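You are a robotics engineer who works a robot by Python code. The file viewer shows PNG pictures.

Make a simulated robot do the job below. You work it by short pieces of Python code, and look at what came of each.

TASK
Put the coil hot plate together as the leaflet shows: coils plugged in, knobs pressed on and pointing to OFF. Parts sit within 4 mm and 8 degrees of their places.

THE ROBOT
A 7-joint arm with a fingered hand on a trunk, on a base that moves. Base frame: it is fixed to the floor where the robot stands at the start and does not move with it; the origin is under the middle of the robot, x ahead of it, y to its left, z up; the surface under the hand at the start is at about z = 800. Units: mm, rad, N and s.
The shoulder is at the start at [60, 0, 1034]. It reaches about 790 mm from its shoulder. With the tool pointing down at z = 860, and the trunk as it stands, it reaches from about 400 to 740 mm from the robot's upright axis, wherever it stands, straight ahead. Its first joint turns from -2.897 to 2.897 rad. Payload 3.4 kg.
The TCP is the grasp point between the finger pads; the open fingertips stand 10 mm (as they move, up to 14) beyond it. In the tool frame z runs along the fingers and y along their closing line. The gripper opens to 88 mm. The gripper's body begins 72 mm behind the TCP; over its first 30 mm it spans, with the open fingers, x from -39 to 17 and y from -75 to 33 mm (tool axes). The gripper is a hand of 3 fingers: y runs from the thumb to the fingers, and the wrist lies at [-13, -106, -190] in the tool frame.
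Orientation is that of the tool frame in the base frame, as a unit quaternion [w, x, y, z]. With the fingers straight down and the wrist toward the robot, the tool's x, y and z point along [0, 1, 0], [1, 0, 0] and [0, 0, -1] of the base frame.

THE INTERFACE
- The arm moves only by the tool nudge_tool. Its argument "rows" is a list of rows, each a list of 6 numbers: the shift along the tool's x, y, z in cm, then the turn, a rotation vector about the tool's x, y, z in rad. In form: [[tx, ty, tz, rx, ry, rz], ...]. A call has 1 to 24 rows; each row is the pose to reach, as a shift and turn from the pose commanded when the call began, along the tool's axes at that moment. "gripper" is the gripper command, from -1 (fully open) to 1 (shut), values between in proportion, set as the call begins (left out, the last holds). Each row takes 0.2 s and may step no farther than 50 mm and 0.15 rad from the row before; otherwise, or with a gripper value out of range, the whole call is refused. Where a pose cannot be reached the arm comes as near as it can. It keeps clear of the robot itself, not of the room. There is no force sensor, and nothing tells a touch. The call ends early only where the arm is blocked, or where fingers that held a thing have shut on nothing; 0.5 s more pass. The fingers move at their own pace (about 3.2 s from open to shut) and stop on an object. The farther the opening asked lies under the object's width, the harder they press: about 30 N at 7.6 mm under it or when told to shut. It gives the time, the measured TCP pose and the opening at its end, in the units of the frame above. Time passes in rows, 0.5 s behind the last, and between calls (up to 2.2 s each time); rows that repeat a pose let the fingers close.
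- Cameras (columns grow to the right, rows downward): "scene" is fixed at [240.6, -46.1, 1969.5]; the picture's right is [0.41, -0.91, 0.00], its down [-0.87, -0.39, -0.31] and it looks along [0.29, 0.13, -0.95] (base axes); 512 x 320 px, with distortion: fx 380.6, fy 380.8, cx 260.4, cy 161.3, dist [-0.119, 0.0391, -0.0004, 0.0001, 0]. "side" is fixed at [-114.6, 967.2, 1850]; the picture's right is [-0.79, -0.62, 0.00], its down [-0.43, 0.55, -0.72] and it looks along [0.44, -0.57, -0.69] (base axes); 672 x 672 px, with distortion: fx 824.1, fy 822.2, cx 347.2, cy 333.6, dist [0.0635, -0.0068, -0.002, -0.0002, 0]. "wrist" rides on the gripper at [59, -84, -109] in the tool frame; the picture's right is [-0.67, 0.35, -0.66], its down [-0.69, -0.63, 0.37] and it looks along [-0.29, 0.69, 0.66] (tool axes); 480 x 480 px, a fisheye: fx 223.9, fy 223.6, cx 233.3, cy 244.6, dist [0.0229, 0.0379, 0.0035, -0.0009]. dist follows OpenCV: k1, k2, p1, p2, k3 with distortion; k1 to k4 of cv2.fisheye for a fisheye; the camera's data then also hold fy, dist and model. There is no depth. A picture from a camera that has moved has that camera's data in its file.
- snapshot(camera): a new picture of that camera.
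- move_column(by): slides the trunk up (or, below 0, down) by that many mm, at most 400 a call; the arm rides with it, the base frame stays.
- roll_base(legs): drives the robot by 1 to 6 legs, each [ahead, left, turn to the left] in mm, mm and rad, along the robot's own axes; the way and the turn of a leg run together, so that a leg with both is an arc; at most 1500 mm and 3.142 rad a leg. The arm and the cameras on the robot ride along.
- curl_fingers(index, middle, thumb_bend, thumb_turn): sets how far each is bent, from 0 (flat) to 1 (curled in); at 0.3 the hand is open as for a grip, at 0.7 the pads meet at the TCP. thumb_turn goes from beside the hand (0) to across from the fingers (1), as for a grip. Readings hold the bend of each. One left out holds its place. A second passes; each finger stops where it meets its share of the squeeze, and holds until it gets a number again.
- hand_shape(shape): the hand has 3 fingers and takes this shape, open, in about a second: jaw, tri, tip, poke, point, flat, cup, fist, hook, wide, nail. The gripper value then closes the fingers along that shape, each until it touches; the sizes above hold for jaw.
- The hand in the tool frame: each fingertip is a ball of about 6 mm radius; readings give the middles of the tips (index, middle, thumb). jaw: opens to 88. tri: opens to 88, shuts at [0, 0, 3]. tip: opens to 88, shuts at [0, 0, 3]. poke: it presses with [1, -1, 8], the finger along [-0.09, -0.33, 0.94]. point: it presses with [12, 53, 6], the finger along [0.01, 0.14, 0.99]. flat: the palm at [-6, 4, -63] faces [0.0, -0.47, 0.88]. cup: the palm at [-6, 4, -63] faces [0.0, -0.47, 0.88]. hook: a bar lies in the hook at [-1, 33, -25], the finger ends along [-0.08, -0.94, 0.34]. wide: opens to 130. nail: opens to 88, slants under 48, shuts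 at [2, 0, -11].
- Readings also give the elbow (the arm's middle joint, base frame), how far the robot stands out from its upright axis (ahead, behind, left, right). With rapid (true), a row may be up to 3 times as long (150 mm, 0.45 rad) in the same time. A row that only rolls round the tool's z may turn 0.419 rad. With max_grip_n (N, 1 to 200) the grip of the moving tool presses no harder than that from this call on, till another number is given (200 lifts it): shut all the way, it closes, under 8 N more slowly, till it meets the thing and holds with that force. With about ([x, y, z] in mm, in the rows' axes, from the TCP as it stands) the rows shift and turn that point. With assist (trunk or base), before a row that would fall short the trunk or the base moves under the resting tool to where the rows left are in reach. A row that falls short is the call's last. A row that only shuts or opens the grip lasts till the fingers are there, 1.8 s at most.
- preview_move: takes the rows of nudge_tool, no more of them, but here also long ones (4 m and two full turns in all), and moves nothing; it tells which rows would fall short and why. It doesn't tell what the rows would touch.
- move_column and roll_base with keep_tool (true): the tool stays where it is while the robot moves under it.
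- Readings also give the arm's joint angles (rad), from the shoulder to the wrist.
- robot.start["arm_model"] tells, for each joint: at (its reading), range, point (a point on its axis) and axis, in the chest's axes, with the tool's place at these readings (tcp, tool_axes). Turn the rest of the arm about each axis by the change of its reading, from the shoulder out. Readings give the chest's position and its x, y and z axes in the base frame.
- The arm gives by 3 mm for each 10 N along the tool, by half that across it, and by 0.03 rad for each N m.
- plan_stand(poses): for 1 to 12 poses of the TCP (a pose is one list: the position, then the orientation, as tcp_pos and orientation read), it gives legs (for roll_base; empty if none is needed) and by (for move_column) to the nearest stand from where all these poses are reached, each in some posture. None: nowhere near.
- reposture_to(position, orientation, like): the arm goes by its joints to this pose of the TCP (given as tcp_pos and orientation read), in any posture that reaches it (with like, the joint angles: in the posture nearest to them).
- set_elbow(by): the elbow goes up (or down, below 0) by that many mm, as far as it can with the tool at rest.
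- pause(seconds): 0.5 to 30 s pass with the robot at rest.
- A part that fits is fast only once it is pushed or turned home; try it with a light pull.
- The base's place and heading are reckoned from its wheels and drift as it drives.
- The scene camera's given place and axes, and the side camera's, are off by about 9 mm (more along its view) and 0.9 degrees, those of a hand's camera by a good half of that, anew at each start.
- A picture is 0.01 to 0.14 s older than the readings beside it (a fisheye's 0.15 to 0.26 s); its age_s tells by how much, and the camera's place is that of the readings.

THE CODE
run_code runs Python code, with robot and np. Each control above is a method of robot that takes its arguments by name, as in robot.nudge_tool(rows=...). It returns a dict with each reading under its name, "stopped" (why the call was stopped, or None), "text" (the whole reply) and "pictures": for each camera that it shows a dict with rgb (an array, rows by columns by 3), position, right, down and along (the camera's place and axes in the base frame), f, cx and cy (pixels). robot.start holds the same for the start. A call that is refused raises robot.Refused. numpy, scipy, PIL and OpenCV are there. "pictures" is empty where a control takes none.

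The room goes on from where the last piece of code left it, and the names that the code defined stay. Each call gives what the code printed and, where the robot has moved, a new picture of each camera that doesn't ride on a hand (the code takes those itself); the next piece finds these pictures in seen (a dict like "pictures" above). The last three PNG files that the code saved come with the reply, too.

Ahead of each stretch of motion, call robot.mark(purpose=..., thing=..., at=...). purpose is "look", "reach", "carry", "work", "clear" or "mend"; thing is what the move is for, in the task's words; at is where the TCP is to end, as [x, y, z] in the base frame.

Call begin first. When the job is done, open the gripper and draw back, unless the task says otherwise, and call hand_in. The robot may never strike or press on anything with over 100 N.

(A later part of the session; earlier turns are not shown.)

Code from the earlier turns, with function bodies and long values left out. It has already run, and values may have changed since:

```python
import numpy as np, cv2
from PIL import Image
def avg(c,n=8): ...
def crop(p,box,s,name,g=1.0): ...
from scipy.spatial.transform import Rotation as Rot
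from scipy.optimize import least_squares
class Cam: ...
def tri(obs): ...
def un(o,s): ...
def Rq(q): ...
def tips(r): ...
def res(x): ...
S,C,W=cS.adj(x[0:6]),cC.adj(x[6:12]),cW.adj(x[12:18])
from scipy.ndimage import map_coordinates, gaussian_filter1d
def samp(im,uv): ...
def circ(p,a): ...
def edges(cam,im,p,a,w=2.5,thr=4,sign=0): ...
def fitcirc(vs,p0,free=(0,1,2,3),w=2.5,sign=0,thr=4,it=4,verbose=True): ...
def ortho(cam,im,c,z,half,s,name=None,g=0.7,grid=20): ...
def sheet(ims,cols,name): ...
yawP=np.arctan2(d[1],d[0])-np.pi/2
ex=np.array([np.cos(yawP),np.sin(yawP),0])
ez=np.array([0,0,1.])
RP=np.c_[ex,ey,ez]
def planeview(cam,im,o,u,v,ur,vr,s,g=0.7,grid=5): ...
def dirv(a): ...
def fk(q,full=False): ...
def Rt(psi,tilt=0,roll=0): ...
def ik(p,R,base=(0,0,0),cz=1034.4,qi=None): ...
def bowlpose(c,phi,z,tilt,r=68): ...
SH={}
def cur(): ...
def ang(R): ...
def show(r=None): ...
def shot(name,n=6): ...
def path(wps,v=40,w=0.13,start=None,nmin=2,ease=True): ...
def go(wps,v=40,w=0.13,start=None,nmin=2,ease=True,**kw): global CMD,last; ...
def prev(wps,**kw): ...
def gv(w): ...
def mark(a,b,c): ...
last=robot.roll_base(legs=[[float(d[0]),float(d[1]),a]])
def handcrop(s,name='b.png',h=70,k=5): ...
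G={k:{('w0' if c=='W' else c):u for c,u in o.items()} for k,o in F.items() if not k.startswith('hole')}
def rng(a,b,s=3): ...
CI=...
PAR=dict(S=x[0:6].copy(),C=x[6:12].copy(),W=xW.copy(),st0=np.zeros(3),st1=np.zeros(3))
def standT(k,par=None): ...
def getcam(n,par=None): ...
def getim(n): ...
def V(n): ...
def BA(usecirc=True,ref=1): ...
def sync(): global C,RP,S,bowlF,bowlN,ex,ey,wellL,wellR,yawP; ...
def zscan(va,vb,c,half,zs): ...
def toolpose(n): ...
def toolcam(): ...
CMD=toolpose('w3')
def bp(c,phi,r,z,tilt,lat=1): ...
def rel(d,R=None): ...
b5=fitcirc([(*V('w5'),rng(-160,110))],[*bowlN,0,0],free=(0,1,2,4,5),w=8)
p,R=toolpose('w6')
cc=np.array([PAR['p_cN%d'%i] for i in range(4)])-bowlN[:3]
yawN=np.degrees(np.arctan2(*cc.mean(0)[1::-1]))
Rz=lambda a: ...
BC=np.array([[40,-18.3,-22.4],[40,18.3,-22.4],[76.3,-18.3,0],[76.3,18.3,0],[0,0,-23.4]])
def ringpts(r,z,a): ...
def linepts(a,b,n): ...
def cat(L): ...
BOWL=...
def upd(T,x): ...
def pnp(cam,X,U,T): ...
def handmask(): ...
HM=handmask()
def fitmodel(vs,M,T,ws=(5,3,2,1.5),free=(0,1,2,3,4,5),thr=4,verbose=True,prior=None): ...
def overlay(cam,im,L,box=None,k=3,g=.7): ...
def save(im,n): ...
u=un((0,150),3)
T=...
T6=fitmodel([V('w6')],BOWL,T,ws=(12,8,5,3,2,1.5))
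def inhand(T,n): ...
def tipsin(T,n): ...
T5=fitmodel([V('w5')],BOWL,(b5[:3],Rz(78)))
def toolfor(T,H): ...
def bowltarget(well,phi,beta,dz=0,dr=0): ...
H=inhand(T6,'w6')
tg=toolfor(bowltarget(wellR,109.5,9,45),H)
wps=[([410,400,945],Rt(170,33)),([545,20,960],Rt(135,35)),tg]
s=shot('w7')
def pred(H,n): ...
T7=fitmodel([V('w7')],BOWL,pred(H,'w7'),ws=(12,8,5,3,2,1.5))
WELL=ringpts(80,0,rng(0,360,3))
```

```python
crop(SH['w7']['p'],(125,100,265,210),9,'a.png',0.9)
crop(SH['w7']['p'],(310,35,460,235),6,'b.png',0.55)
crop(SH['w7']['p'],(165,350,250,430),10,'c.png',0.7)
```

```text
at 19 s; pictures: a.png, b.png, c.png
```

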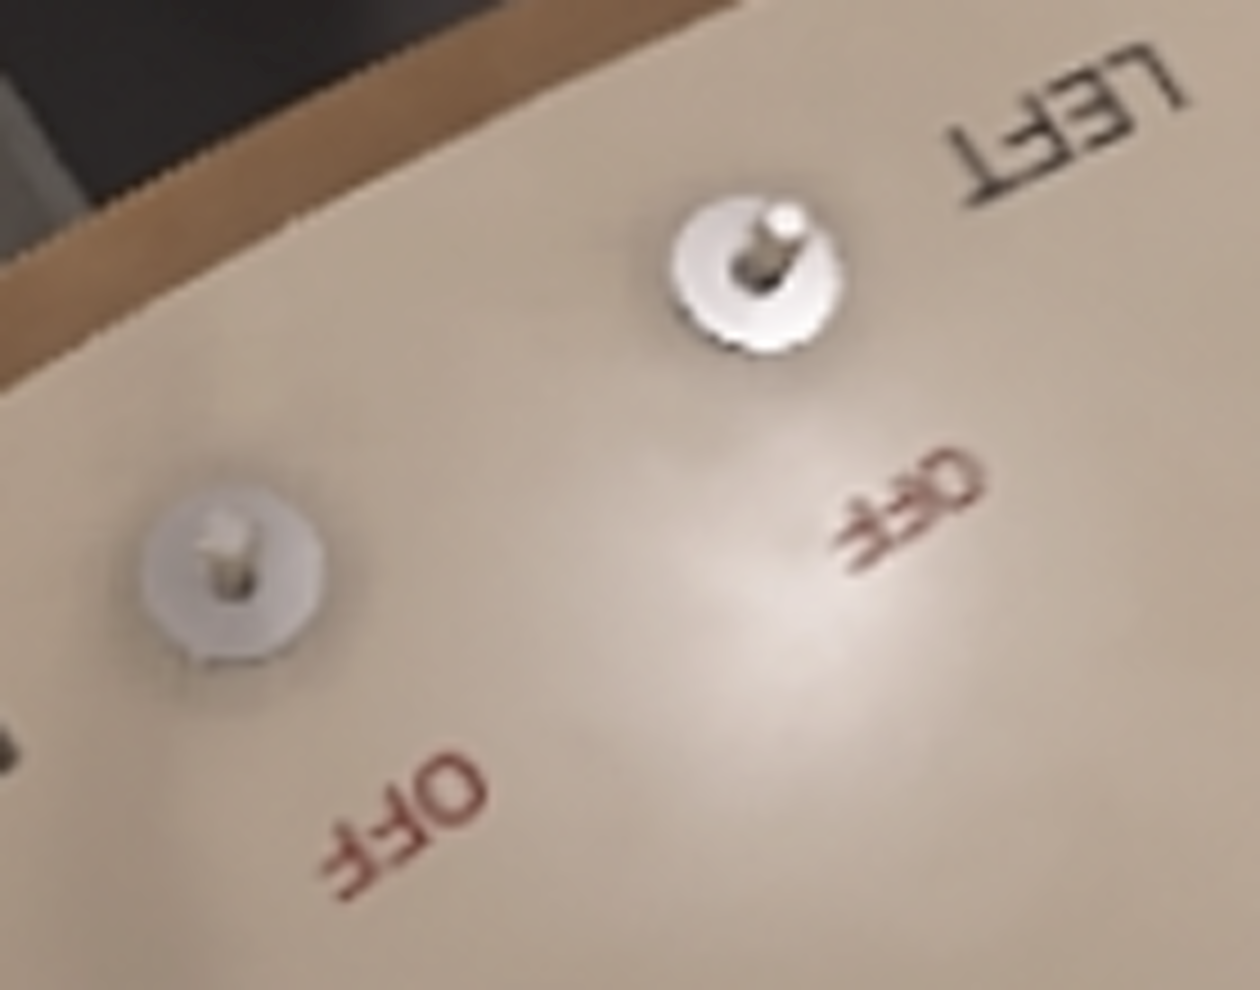

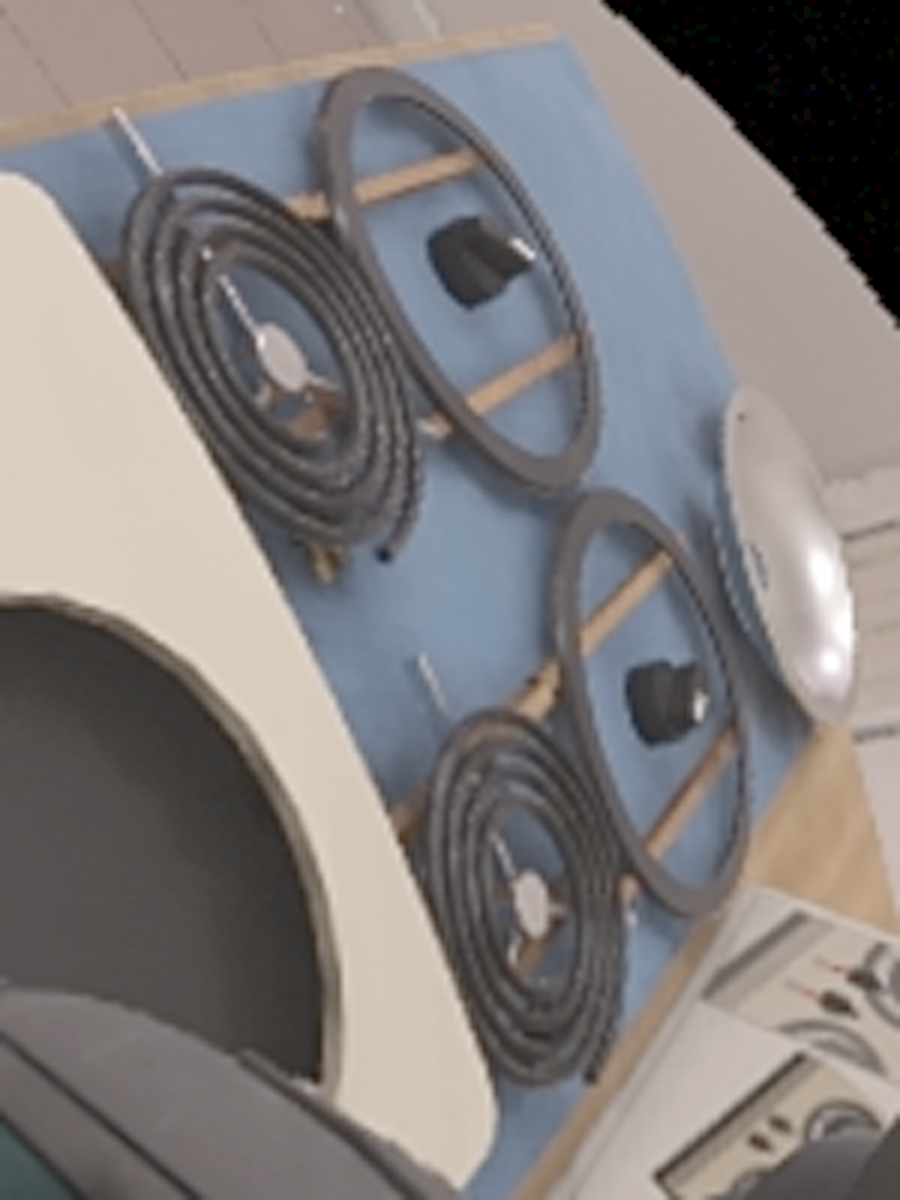

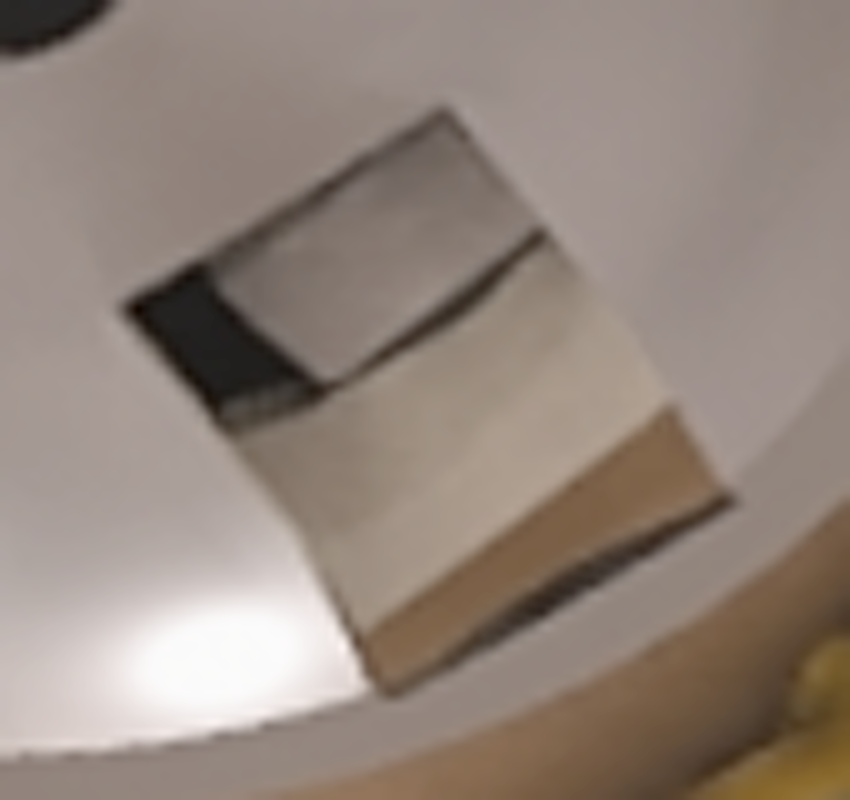

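```python
ua=un((125,100),9);ub=un((310,35),6);uc=un((165,350),10)
for k,u in dict(shaftL=ua(758,272),shaftR=ua(233,572),offL=ua(910,508),offR=ua(403,826),hubN=ub(282,356),hubF=ub(531,903),armN0=ub(114,108),armF0=ub(421,654),markN=ub(521,247),markF=ub(701,706),leafBL=ub(744,880)).items(): G[k]['w7']=u
CI['wellL']['v']['w7']=rng(110,255); CI['bowlF']['v']['w6']=rng(90,240); CI['holeF']['v']['w6']=rng(0,360,15)
CI['bowlN']['v']['w4']=rng(-160,110); CI['holeN']['v']['w4']=rng(0,360,15)
for k in ['stk0','stk1']: G.pop(k,None)
BA(); keys,SD=BA(); sync()
for k in keys: print(k,PAR[k],SD[k])
print('sock corner',(getcam('w7').onz([uc(330,384),uc(208,275)],PAR['p_sockR'][2])-wellR[:3])@RP)
for k in ['shaftL','shaftR','offL','offR','sockL','sockR']: print(k,(PAR['p_'+k]-(wellL+wellR)[:3]/2)@RP)
p,R=toolpose('w7'); print(p,ang(R))
T7=fitmodel([V('w7')],BOWL,pred(H,'w7'),ws=(12,8,5,3,2,1.5)); H=inhand(T7,'w7')
print('prong',(getcam('w7').onz([ub(327,582),ub(343,565)],819)-PAR['p_hubN'])@RP)
```

```text
cost 374.11934584391366 2142
cost 373.556824958791 2214
yawP 7.215272111134908
S [-1.84  0.05 -2.87 -0.01 -0.17 -0.  ] [1.82 1.94 2.29 0.07 0.08 0.07]
C [-0.75  2.38  5.05 -0.89 -0.62  0.21] [2.31 2.59 1.48 0.13 0.1  0.08]
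W [ 2.19  1.42 -5.04 -0.19  0.05  0.13] [0.6  0.76 1.34 0.08 0.07 0.08]
st0 [ 1.02 -1.26  0.01] [1.11 1.02 0.13]
n_w0 [ 0.06 -1.34  0.27  0.05 -0.03  0.02] [0.5  0.86 0.56 0.09 0.09 0.09]
n_w1 [-0.24  0.4  -0.31 -0.09 -0.03  0.  ] [0.55 0.61 0.53 0.09 0.08 0.07]
n_w2 [-0.2  -0.06  0.52  0.12  0.21 -0.02] [0.48 0.5  0.44 0.08 0.09 0.06]
n_w3 [-0.38 -0.31 -0.61  0.05 -0.03  0.05] [0.48 0.44 0.49 0.08 0.08 0.08]
n_w4 [ 0.58  0.16 -0.8   0.03  0.04  0.  ] [0.49 0.43 0.5  0.09 0.09 0.1 ]
n_w6 [ 0.32  0.12  0.09 -0.03 -0.02 -0.07] [0.53 0.5  0.51 0.09 0.09 0.1 ]
n_w7 [ 0.01  0.62  0.66 -0.18 -0.06  0.02] [0.54 0.69 0.6  0.13 0.09 0.07]
p_shaftL [ 499.19 -182.62  872.16] [0.93 0.69 1.66]
p_shaftR [ 507.16 -246.35  872.25] [0.98 0.75 1.7 ]
p_offL [ 529.85 -178.57  870.8 ] [0.95 0.68 1.58]
p_offR [ 537.84 -242.41  871.07] [1.   0.75 1.65]
p_sockL [680.49 -73.37 876.61] [1.32 0.79 1.77]
p_sockR [ 708.27 -303.46  876.67] [1.65 1.24 1.83]
p_hubN [493.55 132.15 834.  ] [0.81 0.59 1.72]
p_hubF [684.37 156.37 834.11] [1.14 0.83 1.74]
p_markN [467.88 337.5  837.04] [0.84 0.82 1.75]
p_markF [663.65 341.94 836.95] [1.13 0.97 1.76]
p_matFR [791.57  72.13 806.58] [1.54 0.89 1.91]
p_matNR [412.01  24.08 806.44] [0.78 0.61 1.92]
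p_matNL [337.88 600.13 805.15] [1.5  1.59 2.09]
p_matFL [717.13 650.07 806.21] [1.57 1.48 1.93]
p_armN0 [403.83 120.23 829.46] [0.73 0.58 1.72]
p_armN1 [548.31  60.05 829.24] [0.93 0.62 1.74]
p_armN2 [528.46 214.67 829.58] [1.02 0.79 1.73]
p_armF0 [594.73 144.49 829.75] [0.99 0.71 1.73]
p_armF1 [739.07  84.7  829.42] [1.32 0.79 1.74]
p_armF2 [719.18 237.93 829.32] [1.29 0.97 1.74]
p_leafBR [819.68  10.07 806.35] [1.68 0.92 2.09]
p_leafBL [766.65 427.55 804.11] [1.42 1.22 1.94]
p_leafTR [ 966.99   30.15 1066.01] [1.87 1.14 1.66]
p_cN0 [473.05 557.62 814.01] [0.95 1.08 1.91]
p_cN1 [437.49 565.79 813.03] [0.89 1.06 1.86]
p_cN2 [481.07 592.45 835.58] [1.02 1.16 1.87]
p_cN3 [445.55 601.44 835.66] [1.05 1.59 2.27]
c_wellL [617.3  -82.05 870.71  79.95] [0.98 0.58 1.57 0.17]
c_wellR [ 646.63 -313.66  870.66   79.81] [1.24 0.86 1.59 0.23]
c_bowlN [446.95 522.5  835.84  88.04] [0.77 0.9  1.67 0.2 ]
c_bowlF [633.03 547.17 835.97  88.01] [1.03 1.09 1.68 0.2 ]
c_holeN [446.89 522.27 812.39  13.96] [0.78 0.91 1.74 0.08]
c_holeF [632.57 547.1  812.57  13.86] [1.07 1.1  1.75 0.12]
sock corner [[ 73.91 -15.85   6.01]
 [ 53.23 -15.47   6.01]]
shaftL [-129.81   31.79    1.47]
shaftR [-129.9   -32.44    1.57]
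offL [-98.88  31.96   0.11]
offR [-98.97 -32.38   0.38]
sockL [ 63.77 117.4    5.93]
sockR [  62.43 -114.36    5.98]
[ 615.34 -245.76  928.94] [107.28  35.02  -0.24]
fit [ 642.73 -315.51  926.72] ypr [8.26 1.84 8.75] n [238] med 0.1
prong [[ 67.96 -14.36 -15.  ]
 [ 66.47  -1.33 -15.  ]]
at 19 s; pictures: none, as the robot has not moved
```

```python
CMD=toolpose('w7')
Tt=bowltarget(wellR,109.5,8.5,0.5); Tt=(Tt[0]+0.6*ex,Tt[1])
tg=toolfor(Tt,H); print(tg[0],ang(tg[1]))
mark('carry','drip bowl',tg[0])
go([(tg[0]+[0,0,24],tg[1]),tg],v=8,start=CMD)
s=shot('w8'); handcrop(s,h=60,k=6)
def platemodel():
    return cat([(lambda m:(m[0]+PAR['p_'+k],m[1]))(ringpts(11,0,rng(0,360,10))) for k in ['shaftL','shaftR']])
T8=fitmodel([V('w8')],BOWL,pred(H,'w8'),ws=(12,8,5,3,2,1.5)); print(Tt[0],T8[1][:,2],tipsin(T8,'w8'))
for n in ['w7','w8']:
  for k in ['shaftL','shaftR']: print(fitcirc([V(n)],[*PAR['p_'+k],11],free=(0,1,3),w=3)[:3]-PAR['p_'+k])
SOCK=cat([linepts(a,b,10) for a,b in [([53.7,-15.3,6],[53.7,15.3,6]),([74,-15.3,6],[74,15.3,6]),([53.7,-15.3,6],[74,-15.3,6]),([53.7,15.3,6],[74,15.3,6])]])
save(overlay(*V('w8'),[(BOWL,T8),(SOCK,(wellR[:3],RP)),(WELL,(wellL[:3],RP)),(platemodel(),(np.zeros(3),np.eye(3)))],(20,60,400,460),k=3),'a.png')
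```

```text
[ 621.24 -244.3   887.31] [106.41  35.46  -0.2 ]
t 20.4 tcp [ 624.2 -246.   886.6] ang [106.44  35.44  -0.3 ] w 0.0 stop None
  q [ 0.66  0.83  0.17  1.12 -0.11  1.21 -2.24] tips [[5.8, 1.7, 2.6], [-9.4, 2.5, 1.0], [0.4, -6.7, 1.2]] bend [0.71 0.72 0.69 1.  ] chest [ 102.2   -6.5 1033.2]
origin [372 124] scale 6
origin [344 143] scale 9.473684210526315
fit [ 648.01 -316.02  886.24] ypr [6.52 0.88 8.36] n [224] med 0.17
[ 647.54 -314.49  885.67] [ 0.03 -0.14  0.99] [[ 74.11 108.33 -12.27]
 [ 75.18  96.6  -11.8 ]
 [ 68.47 104.42  -5.47]]
[ 499.17 -182.49  872.16    8.98] n [120] med 0.1
[-0.02  0.14  0.  ]
[ 506.99 -246.33  872.25    8.9 ] n [118] med 0.1
[-0.17  0.02  0.  ]
[ 498.47 -181.38  872.16   10.87] n [105] med 0.45
[-0.73  1.24  0.  ]
[ 505.57 -245.03  872.25   10.84] n [109] med 0.51
[-1.59  1.32  0.  ]
at 20 s; pictures: scene, side, b.png, a.png
```

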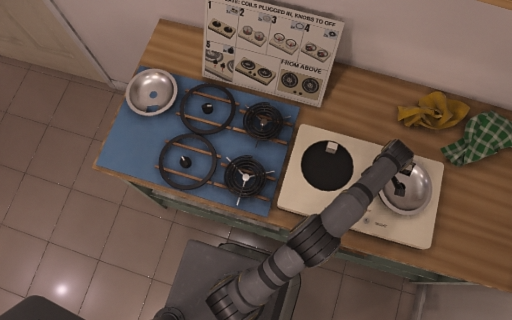

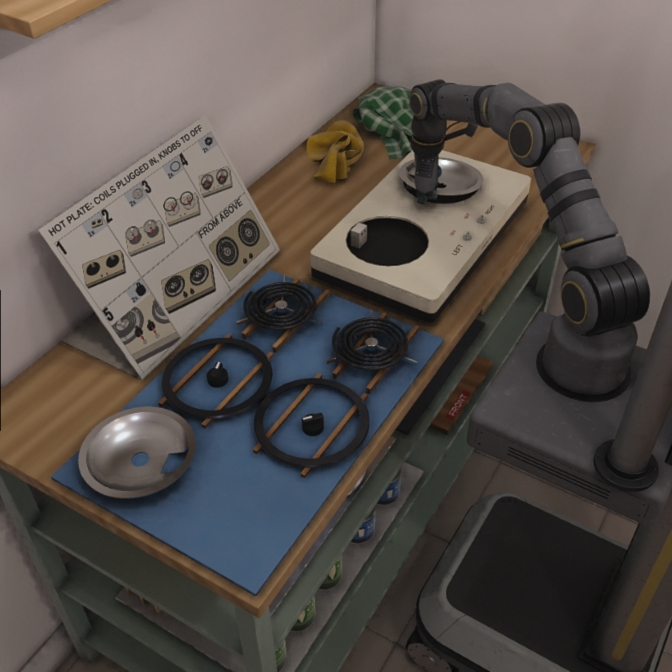

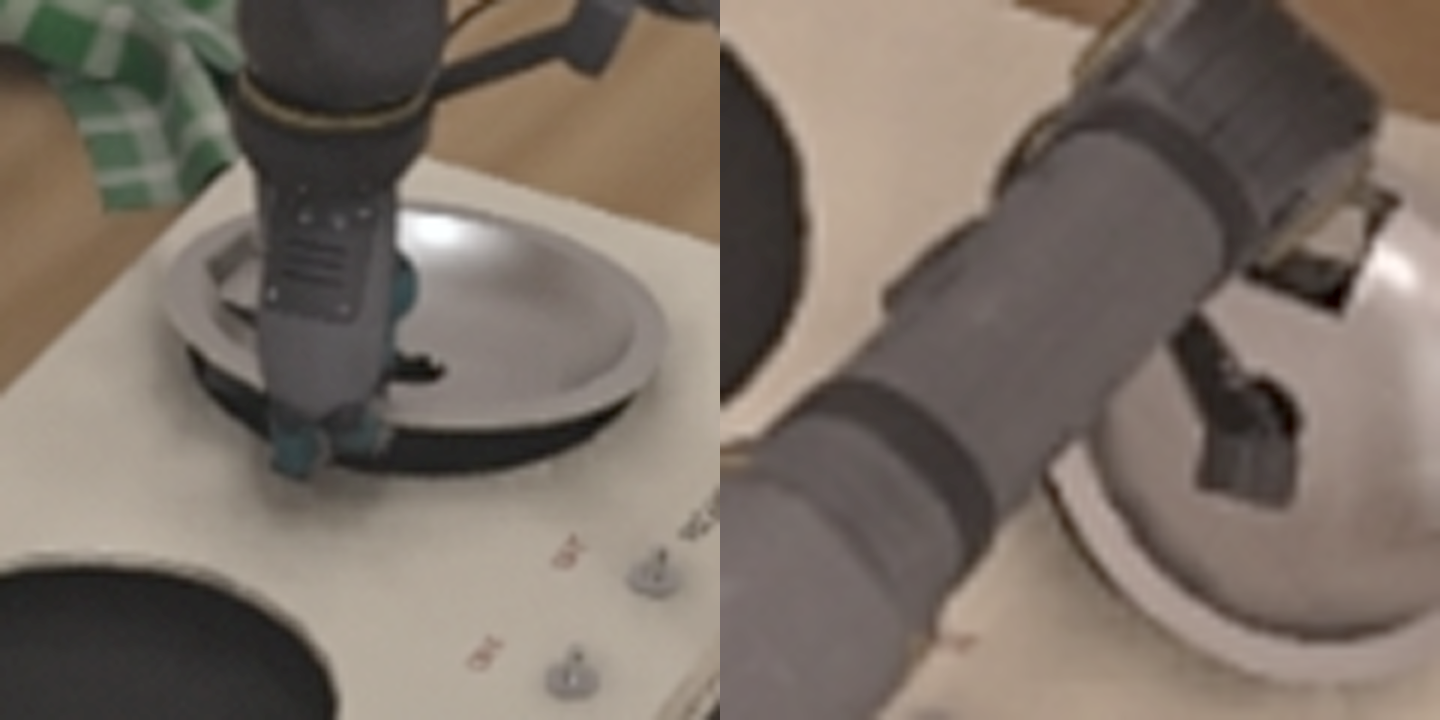

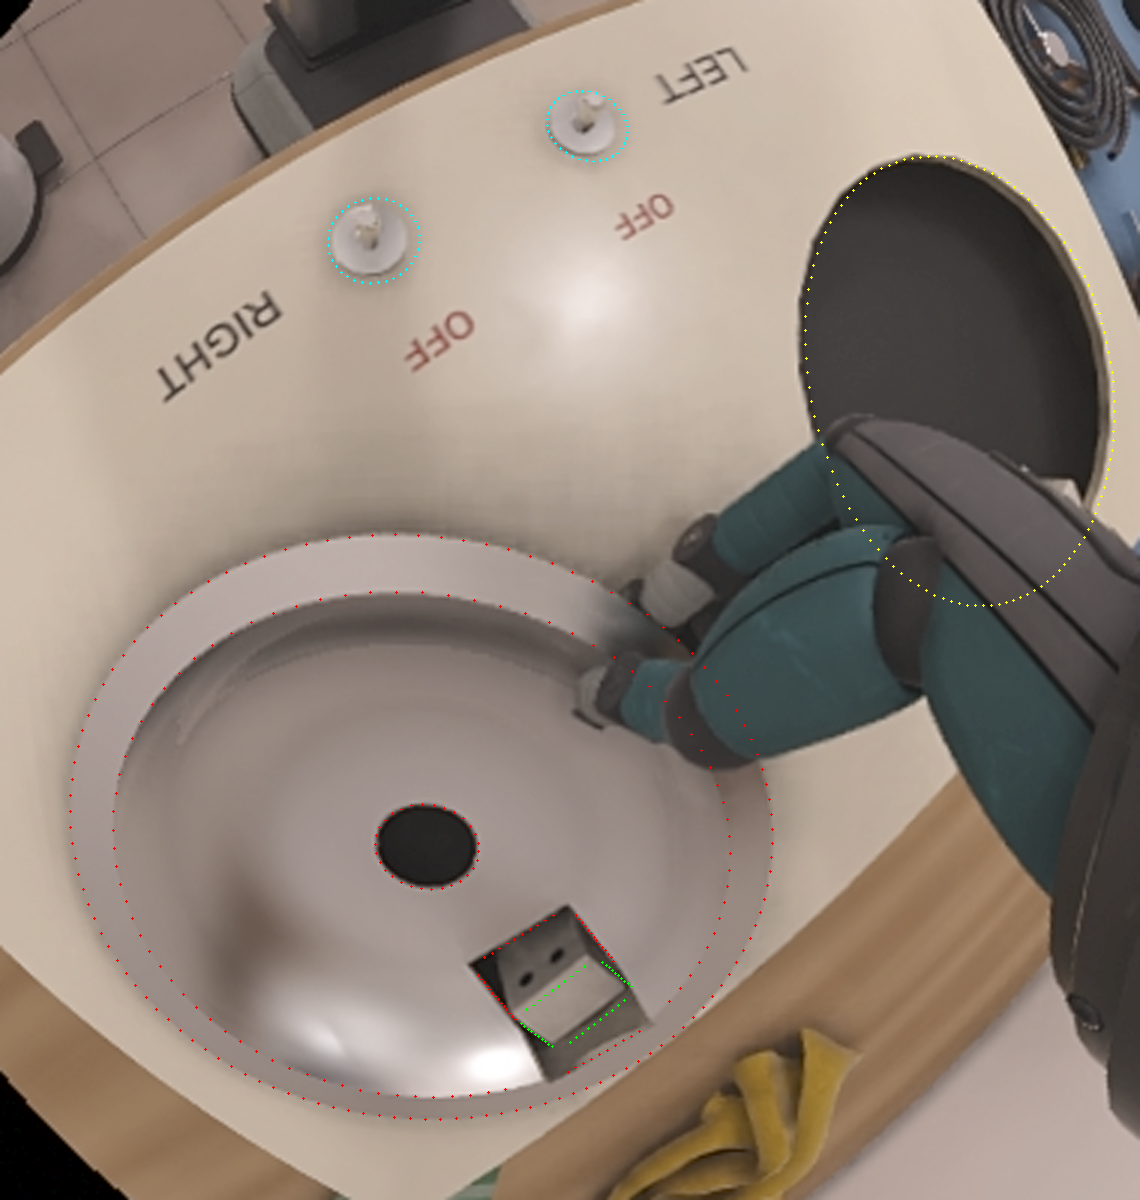

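```python
def tf(M,T): return M[0]@T[1].T+T[0],M[1]@T[1].T
def collars(): return cat([tf(ringpts(9,0,rng(0,360,10)),(PAR['p_'+k],np.eye(3))) for k in ['shaftL','shaftR']])
def locate(n,M,ws=(4,3,2,1.5),sig=(1.5,.15),thr=4,verbose=True):
    im=getim(n); key='n_'+n; PAR[key]=np.zeros(6)
    for w in ws:
        cam=getcam(n); u=cam.proj(M[0]); t=cam.proj(M[0]+.3*M[1])-u; t/=np.linalg.norm(t,axis=1)[:,None]; nn=np.c_[t[:,1],-t[:,0]]
        s=np.arange(-w-1,w+1.01,0.1); pr=samp(im,u[:,None]+s[None,:,None]*nn[:,None]); pr=255*(pr/255)**1.3
        m=np.linalg.norm(gaussian_filter1d(pr,6,axis=1,order=1)*10,axis=2); m[:,:10]=0;m[:,-10:]=0; i=m.argmax(1)
        ui=np.clip(u.round().astype(int),0,479); ok=(m.max(1)>thr)&(i>10)&(i<len(s)-11)&(u.min(1)>3)&(u.max(1)<476)&(HM[ui[:,1],ui[:,0]]>0)
        e=(u+s[i][:,None]*nn)[ok]
        def f(y):
            PAR[key]=y; r=((getcam(n).proj(M[0][ok])-e)*nn[ok]).sum(1); c=max(.4,w/4); r=np.sign(r)*c*np.sqrt(np.log1p((r/c)**2))
            return np.r_[r/0.7,y/np.repeat(sig,3)]
        so=least_squares(f,PAR[key]); PAR[key]=so.x
    p,R=toolpose(n)
    if verbose: print('loc',n,so.x,'n',ok.sum(),'med',(np.median(abs(so.fun[:-6]))*.7).round(2),'tcp',p,ang(R))
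    return p,R
M=cat([collars(),tf(ringpts(80,0,rng(150,265,3)),(wellL[:3],RP)),tf((SOCK[0][:10],SOCK[1][:10]),(wellR[:3],RP))])
locate('w8',M)
T8=fitmodel([V('w8')],BOWL,pred(H,'w8'),ws=(8,5,3,2,1.5)); print((T8[0]-Tt[0])@RP)
print('cutout in well frame',(np.array([[54,18.3,-17],[74,18.3,0],[54,-18.3,-17]])@T8[1].T+T8[0]-wellR[:3])@RP)
save(overlay(*V('w8'),[(BOWL,T8),(SOCK,(wellR[:3],RP))],(160,345,255,435),k=10),'a.png')
```

```text
loc w8 [ 1.44  1.   -0.86 -0.01  0.08  0.02] n 111 med 0.18 tcp [ 623.67 -245.33  889.24] [106.46  35.55  -0.25]
fit [ 649.43 -315.39  887.61] ypr [6.5  0.83 8.43] n [224] med 0.17
[ 1.76 -1.12  1.94]
cutout in well frame [[ 56.61  17.85   2.03]
 [ 76.82  15.1   18.56]
 [ 56.08 -18.35  -3.33]]
at 20 s; pictures: a.png
```

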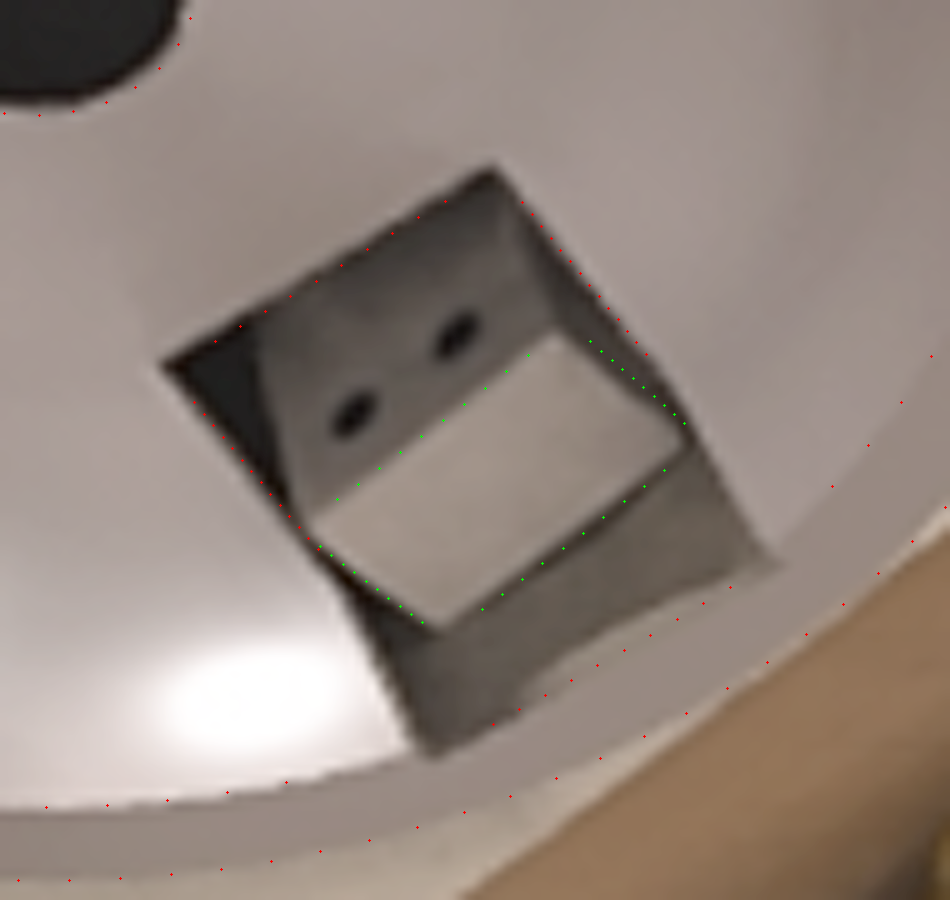

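```python
def rows_from(wps,start):
    p0,R0=start; return [[float(a) for a in [*((np.array(p)-p0)@R0/10),*Rot.from_matrix(R0.T@R).as_rotvec()]] for p,R in wps]
def run(wps,**kw):
    global last,CMD
    last=robot.nudge_tool(rows=rows_from(wps,CMD),**kw); CMD=(np.array(wps[-1][0],float),wps[-1][1]); show()
def releasepath(well):
    psi,tilt,_=ang(CMD[1]); d=dirv(psi); b0=CMD[0]+CMD[1]@[0,2.5,2]-well[:3]; r0=b0@d; lat=b0-r0*d; lat[2]=0
    lat=lat+np.clip(-0.5*((T8[0]-Tt[0])@CMD[1][:,0]),-2,2)*CMD[1][:,0]
    print('ball',r0,b0[2]); out=[]
    for k in range(1,9):
        s=min(1,k/7); w=min(42,27.5*(0.2*k+0.1)); R=Rt(psi,tilt+(3-tilt)*s)
        r=np.interp(s,[0,.25,.5,.75,1],[r0,77,81,86,92])+(6 if k==8 else 0); z=np.interp(s,[0,.25,.5,.75,1],[b0[2],12,9.5,8,8])
        out.append((well[:3]+lat+r*d+z*ez-R@[0,6+w/2,3],R))
    return out
CMD=(np.array([623.5,-245.3,888.3]),toolpose('w8')[1])
wps=releasepath(wellR)
for p,R in wps: print(p,ang(R))
print(robot.preview_move(rows=rows_from(wps,CMD))['text'])
print(ik(*wps[-1],(103,-5,0.12),1033,last['joint angles']))
```

```text
ball 72.98164711814078 14.55700833571018
[ 623.89 -249.34  891.53] [106.46  30.9    0.  ]
[ 624.11 -250.09  890.69] [106.46  26.25   0.  ]
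[ 624.37 -250.96  889.41] [106.46  21.6    0.  ]
[ 624.57 -251.64  887.96] [106.46  16.95   0.  ]
[ 624.69 -252.07  886.3 ] [106.46  12.3    0.  ]
[ 624.69 -252.04  884.81] [106.46   7.65   0.  ]
[ 624.61 -251.79  883.05] [106.46   3.     0.  ]
[ 623.02 -246.4   883.07] [106.46   3.     0.  ]
would fall short: row 5, 6, 7, 8 (row 5: the arm is stretched; short by 2.0 mm and 0.07 rad; no clear posture reaches the last pose from here; it does with the base 100.0 mm ahead and 0.0 to the left; it does with the tool turned by [-0.506, -0.14, 0.0] rad about the base axes; with assist the robot looks for a place from which the rows are in reach)
fingertips at the last pose, as now bent (base frame): [[618.0, -247.0, 877.0], [632.0, -242.0, 879.0], [625.0, -254.0, 879.0]]
(array([ 0.76,  1.36,  0.33,  0.24,  0.09,  1.91, -2.34]), np.float64(21.194352657944872))
at 20 s; pictures: scene, side
```

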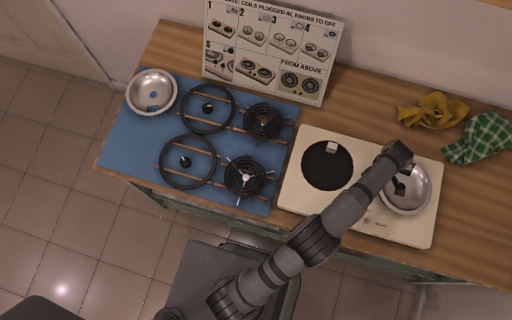

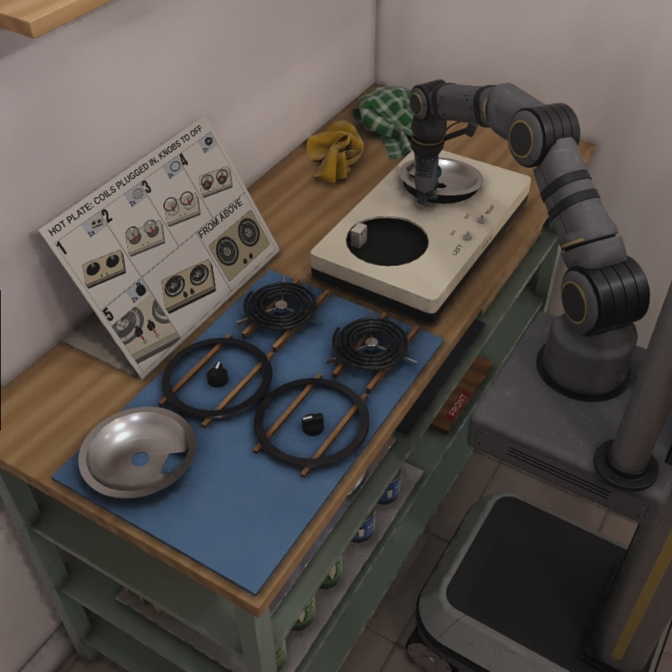

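```python
def releasepath(well,tend=22,wend=66,dlat=0):
    psi,tilt,_=ang(CMD[1]); d=dirv(psi); b0=CMD[0]+CMD[1]@[0,2.5,2]-well[:3]; r0=b0@d; lat=b0-r0*d; lat[2]=0
    n=int(np.ceil((wend/27.5-.1)/.2)); out=[]
    for k in range(1,n+3):
        s=min(1,k/n); w=min(wend,27.5*(0.2*k+0.1)); R=Rt(psi,tilt+(tend-tilt)*min(1,s*1.3))
        r=np.interp(s,[0,.25,.5,.75,1],[r0+1,77,81,86,92])+3*max(0,k-n); z=np.interp(s,[0,.25,.5,.75,1],[b0[2]-1,12,9.5,8,8])
        out.append((well[:3]+lat+s*dlat*R[:,0]+r*d+z*ez-R@[0,6+w/2,2.5],R))
    return out
wps=releasepath(wellR,dlat=0.8)
t=robot.preview_move(rows=rows_from(wps,CMD))['text']; print(t)
if t.startswith('every'):
    mark('clear','drip bowl',wps[-1][0])
    run(wps,gripper=gv(66))
    s=shot('w9'); handcrop(s,h=60,k=6)
    locate('w9',M)
    T9=fitmodel([V('w9')],BOWL,(wellR[:3]+[0,0,2],RP),ws=(12,8,5,3,2,1.5)); print((T9[0]-wellR[:3])@RP,tipsin(T9,'w9'))
    save(overlay(*V('w9'),[(BOWL,T9),(SOCK,(wellR[:3],RP))],(20,60,400,460),k=3),'a.png')
```

```text
every row is in reach
fingertips at the last pose, as now bent (base frame): [[620.0, -256.0, 889.0], [635.0, -251.0, 891.0], [627.0, -262.0, 893.0]]
t 23.8 tcp [ 625.5 -254.4  895.4] ang [106.5   21.29   0.06] w 66.3 stop None
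  q [ 0.72  1.11  0.22  0.62 -0.01  1.62 -2.34] tips [[4.7, 38.8, 3.3], [-9.4, 39.4, 3.9], [-1.1, -40.7, 2.2]] bend [0.39 0.4  0.41 0.99] chest [ 101.8   -6.3 1033.2]
origin [374 119] scale 6
origin [347 143] scale 9.473684210526315
loc w9 [-1.03  0.96  0.19 -0.1  -0.04  0.03] n 110 med 0.29 tcp [ 625.23 -255.97  893.98] [106.54  21.47   0.03]
fit [ 648.64 -315.25  872.53] ypr [ 8.97 -0.05 -0.34] n [235] med 0.13
[ 1.8  -1.83  1.87] [[ 98.9  103.52   4.77]
 [ 98.78  95.34   3.99]
 [ 25.   107.85  34.45]]
at 24 s; pictures: scene, side, b.png, a.png
```

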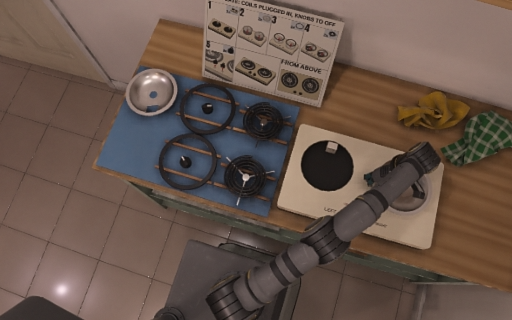

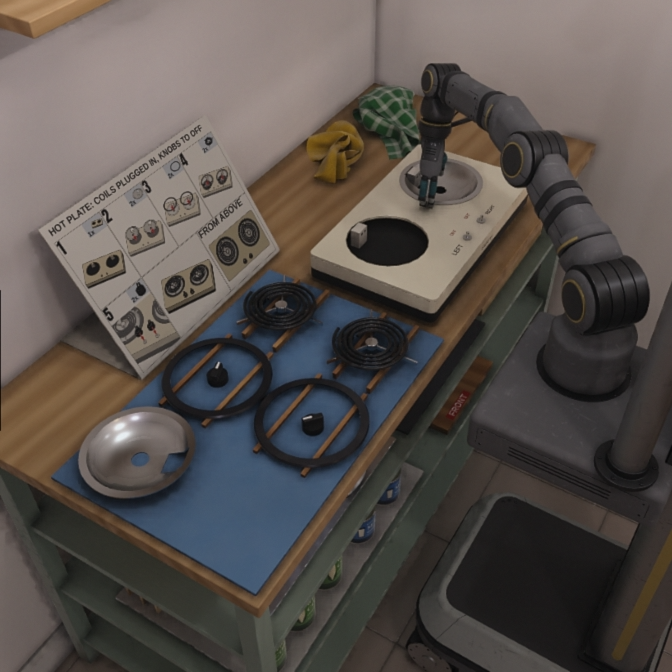

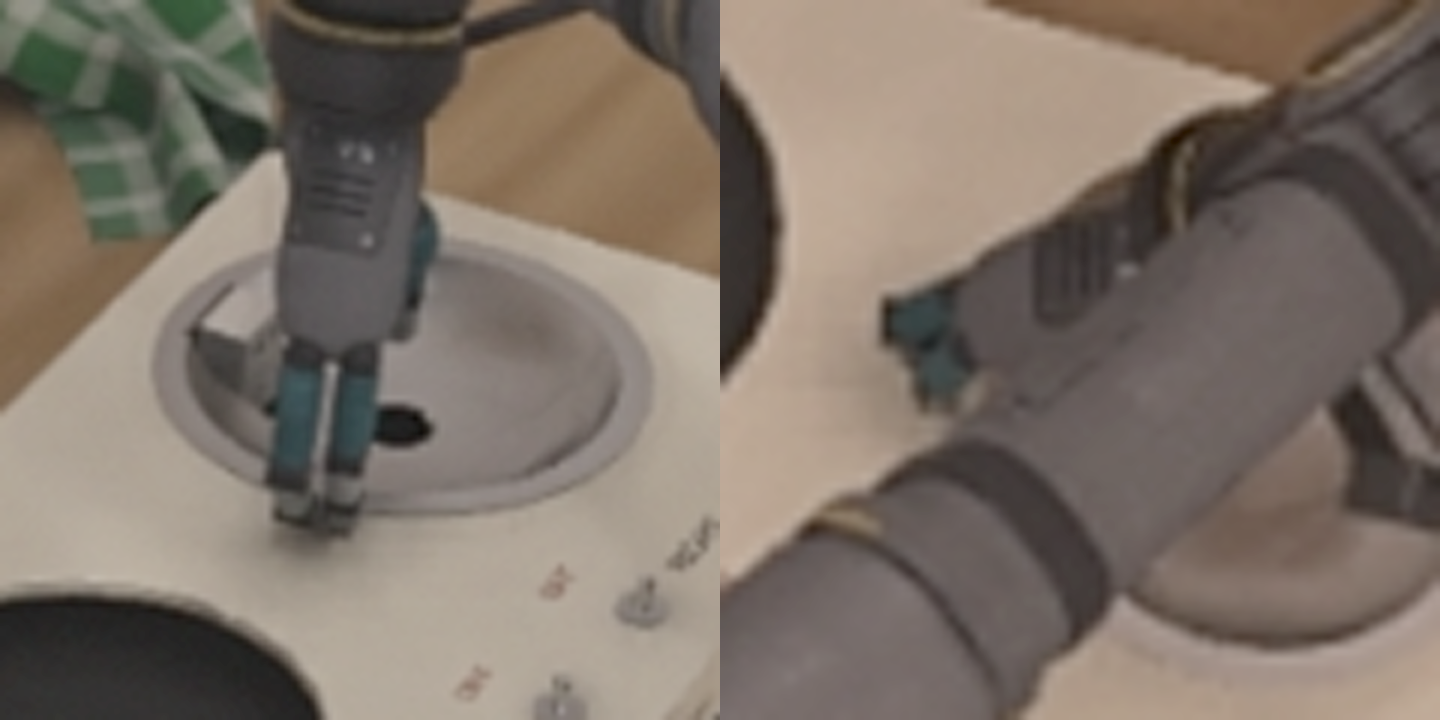

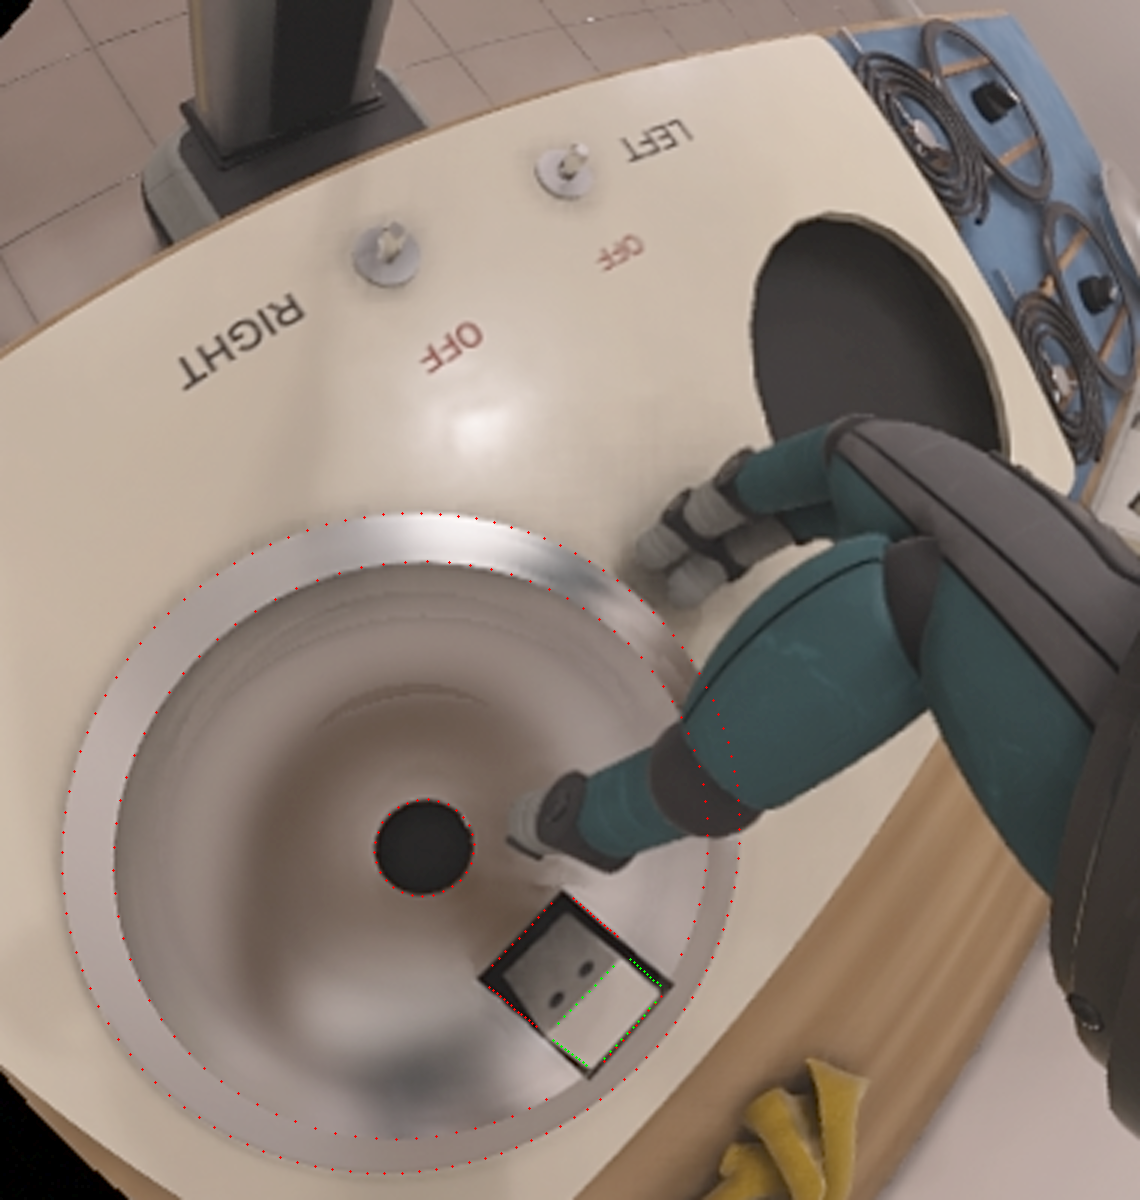

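```python
Sa=avg('side',4)['rgb'];Ca=avg('scene',4)['rgb']
b=fitcirc([(S,Sa,rng(-200,60)),(C,Ca,rng(-180,-50))],[*T9[0],88.1]); print((b[:3]-wellR[:3])@RP)
b=fitcirc([(S,Sa,rng(-200,60))],[*wellR[:2],wellR[2]+1.5,88.1],free=(0,1,3)); print((b[:3]-wellR[:3])@RP)
for v in 'SC':
    b=fitcirc([(*V(v),CI['wellR']['v'][v])],wellR,free=(0,1)); print(v,(b[:3]-wellR[:3])@RP)
TF=fitmodel([V('S'),V('C'),V('w3'),V('w6')],BOWL,(bowlF[:3],Rz(-153)),ws=(3,2,1.5))
for base in [(100,-5,.12),(92,60,.12),(88,100,.12),(84,130,.12)]:
    print(base)
    for k,(p,R) in dict(pick=bp(bowlF,-115,72.5,829.6,30),pre=bp(bowlF,-115,86,870,30),place=bp(wellL,45,72,930,35),rel=bp(wellL,45,62,895,22),ringR=bp(wellR,165,86,880,0)[:1]+(Rt(-15),),coilR=(wellR[:3]+45*dirv(157)+[5,0,15],Rt(-23)),hubR=(wellR[:3]+[5,0,15],Rt(-23)),knobR=(PAR['p_shaftR']+[0,0,50],Rt(97)),knobL=(PAR['p_shaftL']+[0,0,50],Rt(97))).items():
        q,e=ik(p,R,base,1033); w=p+R@[-13,-106,-190]-[base[0]+60,base[1]+7,1033]; print('  ',k,q,round(e,1),np.linalg.norm(w).round())
```

```text
0.6032439115491264
0.602907727263344
[ 648.46 -315.3   871.85   88.53] n [79, 41] med 0.11
[ 1.62 -1.86  1.18]
[ 648.19 -314.87  872.16   88.51] n [79] med 0.18
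[ 1.4 -1.4  1.5]
[ 646.74 -313.51  870.66   79.81] n [50] med 0.1
S [0.13 0.14 0.  ]
[ 646.66 -313.68  870.66   79.81] n [120] med 0.1
C [ 0.03 -0.02  0.  ]
fit [633.17 547.06 835.82] ypr [-153.11   -0.13    0.02] n [265, 261, 148, 122] med 0.11
(100, -5, 0.12)
   pick [-0.77  1.44 -0.43  0.24  0.4   1.42  2.8 ] 48.7 646.0
   pre [-0.76  1.36 -0.37  0.24  0.32  1.52  2.8 ] 41.3 635.0
   place [ 0.13  0.88 -0.08  0.88  0.09  1.35 -0.86] 0.0 545.0
   rel [ 0.28  0.73  0.04  1.26  0.21  1.   -1.02] 0.0 501.0
   ringR [ 1.    0.49  0.15  1.8   0.69  0.36 -1.1 ] 0.0 410.0
   coilR [ 0.7   0.58 -0.1   1.63  0.6   0.36 -0.75] 0.0 441.0
   hubR [ 0.64  0.74 -0.16  1.37  0.55  0.45 -0.63] 0.0 485.0
   knobR [ 0.99  0.81  0.2   1.13  0.28  1.7  -2.42] 0.0 519.0
   knobL [ 0.95  0.61  0.23  1.46  0.33  1.54 -2.4 ] 0.0 472.0
(92, 60, 0.12)
   pick [-0.7   1.44 -0.52  0.24  0.46  1.53  2.71] 20.8 605.0
   pre [-0.68  1.36 -0.42  0.24  0.36  1.62  2.71] 13.8 595.0
   place [ 0.24  0.99 -0.12  0.7   0.13  1.44 -0.99] 0.0 560.0
   rel [ 0.39  0.82  0.02  1.11  0.24  1.1  -1.14] 0.0 522.0
   ringR [ 0.97  0.66  0.01  1.52  0.71  0.52 -1.13] 0.0 462.0
   coilR [ 0.84  0.75 -0.04  1.34  0.52  0.48 -0.74] 0.0 489.0
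   hubR [ 0.75  0.94 -0.18  1.02  0.56  0.62 -0.65] 0.0 532.0
   knobR [ 1.08  1.17  0.48  0.54  0.01  1.96 -2.35] 1.6 570.0
   knobL [ 0.99  0.81  0.2   1.12  0.28  1.7  -2.42] 0.0 520.0
(88, 100, 0.12)
   pick [-0.63  1.43 -0.38  0.24  0.32  1.58  2.67] 4.7 581.0
   pre [-0.67  1.25 -0.41  0.44  0.33  1.58  2.63] 0.0 571.0
   place [ 0.31  1.13 -0.17  0.45  0.18  1.55 -1.05] 0.0 571.0
   rel [ 0.45  0.9  -0.    0.97  0.26  1.17 -1.2 ] 0.0 537.0
   ringR [ 1.    0.78 -0.02  1.31  0.68  0.62 -1.11] 0.0 495.0
   coilR [ 0.85  0.88 -0.12  1.12  0.58  0.6  -0.77] 0.0 520.0
   hubR [ 0.83  1.14 -0.17  0.66  0.52  0.78 -0.6 ] 0.0 562.0
   knobR [ 1.09  1.22  0.44  0.42  0.    1.96 -2.4 ] 22.4 603.0
   knobL [ 0.99  0.98  0.16  0.82  0.28  1.84 -2.44] 0.0 551.0
(84, 130, 0.12)
   pick [-0.67  1.25 -0.44  0.59  0.36  1.45  2.57] 0.0 565.0
   pre [-0.7   1.1  -0.46  0.75  0.34  1.45  2.53] 0.0 556.0
   place [ 0.4   1.24 -0.02  0.24  0.04  1.62 -1.07] 5.7 583.0
   rel [ 0.49  0.99 -0.02  0.81  0.28  1.25 -1.24] 0.0 551.0
   ringR [ 1.01  0.89 -0.05  1.11  0.67  0.71 -1.07] 0.0 521.0
   coilR [ 0.89  1.01 -0.14  0.89  0.57  0.71 -0.74] 0.0 545.0
   hubR [ 0.91  1.37 -0.12  0.24  0.42  0.92 -0.52] 8.1 586.0
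   knobR [ 1.09  1.26  0.41  0.32  0.    1.96 -2.45] 39.5 628.0
   knobL [ 1.09  1.18  0.48  0.52  0.    1.96 -2.36] 4.5 575.0
at 24 s; pictures: none, as the robot has not moved
```

```python
CMD=toolpose('w9')
mark('clear','drip bowl',[575,-40,985])
go([(CMD[0]+[-4,12,40],Rt(102,24)),([575,-40,985],Rt(10,28))],start=CMD,gripper=gv(40))
s=shot('w10')
mark('reach','drip bowl',bp(bowlF,-115,72.5,829.6,33)[0])
last=robot.roll_base(legs=[[3,110,0]]); STAND=2; PAR['st2']=np.zeros(3); show(); print(last['robot x, y, heading'])
s=shot('w11')
I=(np.zeros(3),np.eye(3))
sheet([overlay(*V(n),[(BOWL,T9),(WELL,(wellL[:3],RP)),(collars(),I),(SOCK,(wellL[:3],RP))],k=2) for n in ['w10','w11']],2,'a.png')
```

```text
t 27.3 tcp [575.3 -36.8 982.2] ang [ 9.79 27.62 -0.27] w 40.0 stop None
  q [ 0.27  0.3   0.03  1.61  0.04  1.07 -0.31] tips [[5.1, 26.0, 3.6], [-9.2, 26.0, 2.9], [0.3, -26.2, 2.2]] bend [0.52 0.52 0.52 1.  ] chest [ 101.9   -6.  1033.2]
t 28.8 tcp [565.7  74.2 982.8] ang [ 9.75 27.79 -0.43] w 40.0 stop None
  q [ 0.27  0.3   0.03  1.61  0.04  1.07 -0.31] tips [[5.1, 26.0, 3.6], [-9.2, 26.0, 2.9], [0.3, -26.2, 2.2]] bend [0.52 0.52 0.52 1.  ] chest [  91.6  104.9 1035. ]
[93.4, 103.6, 0.117]
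at 29 s; pictures: scene, side, a.png
```

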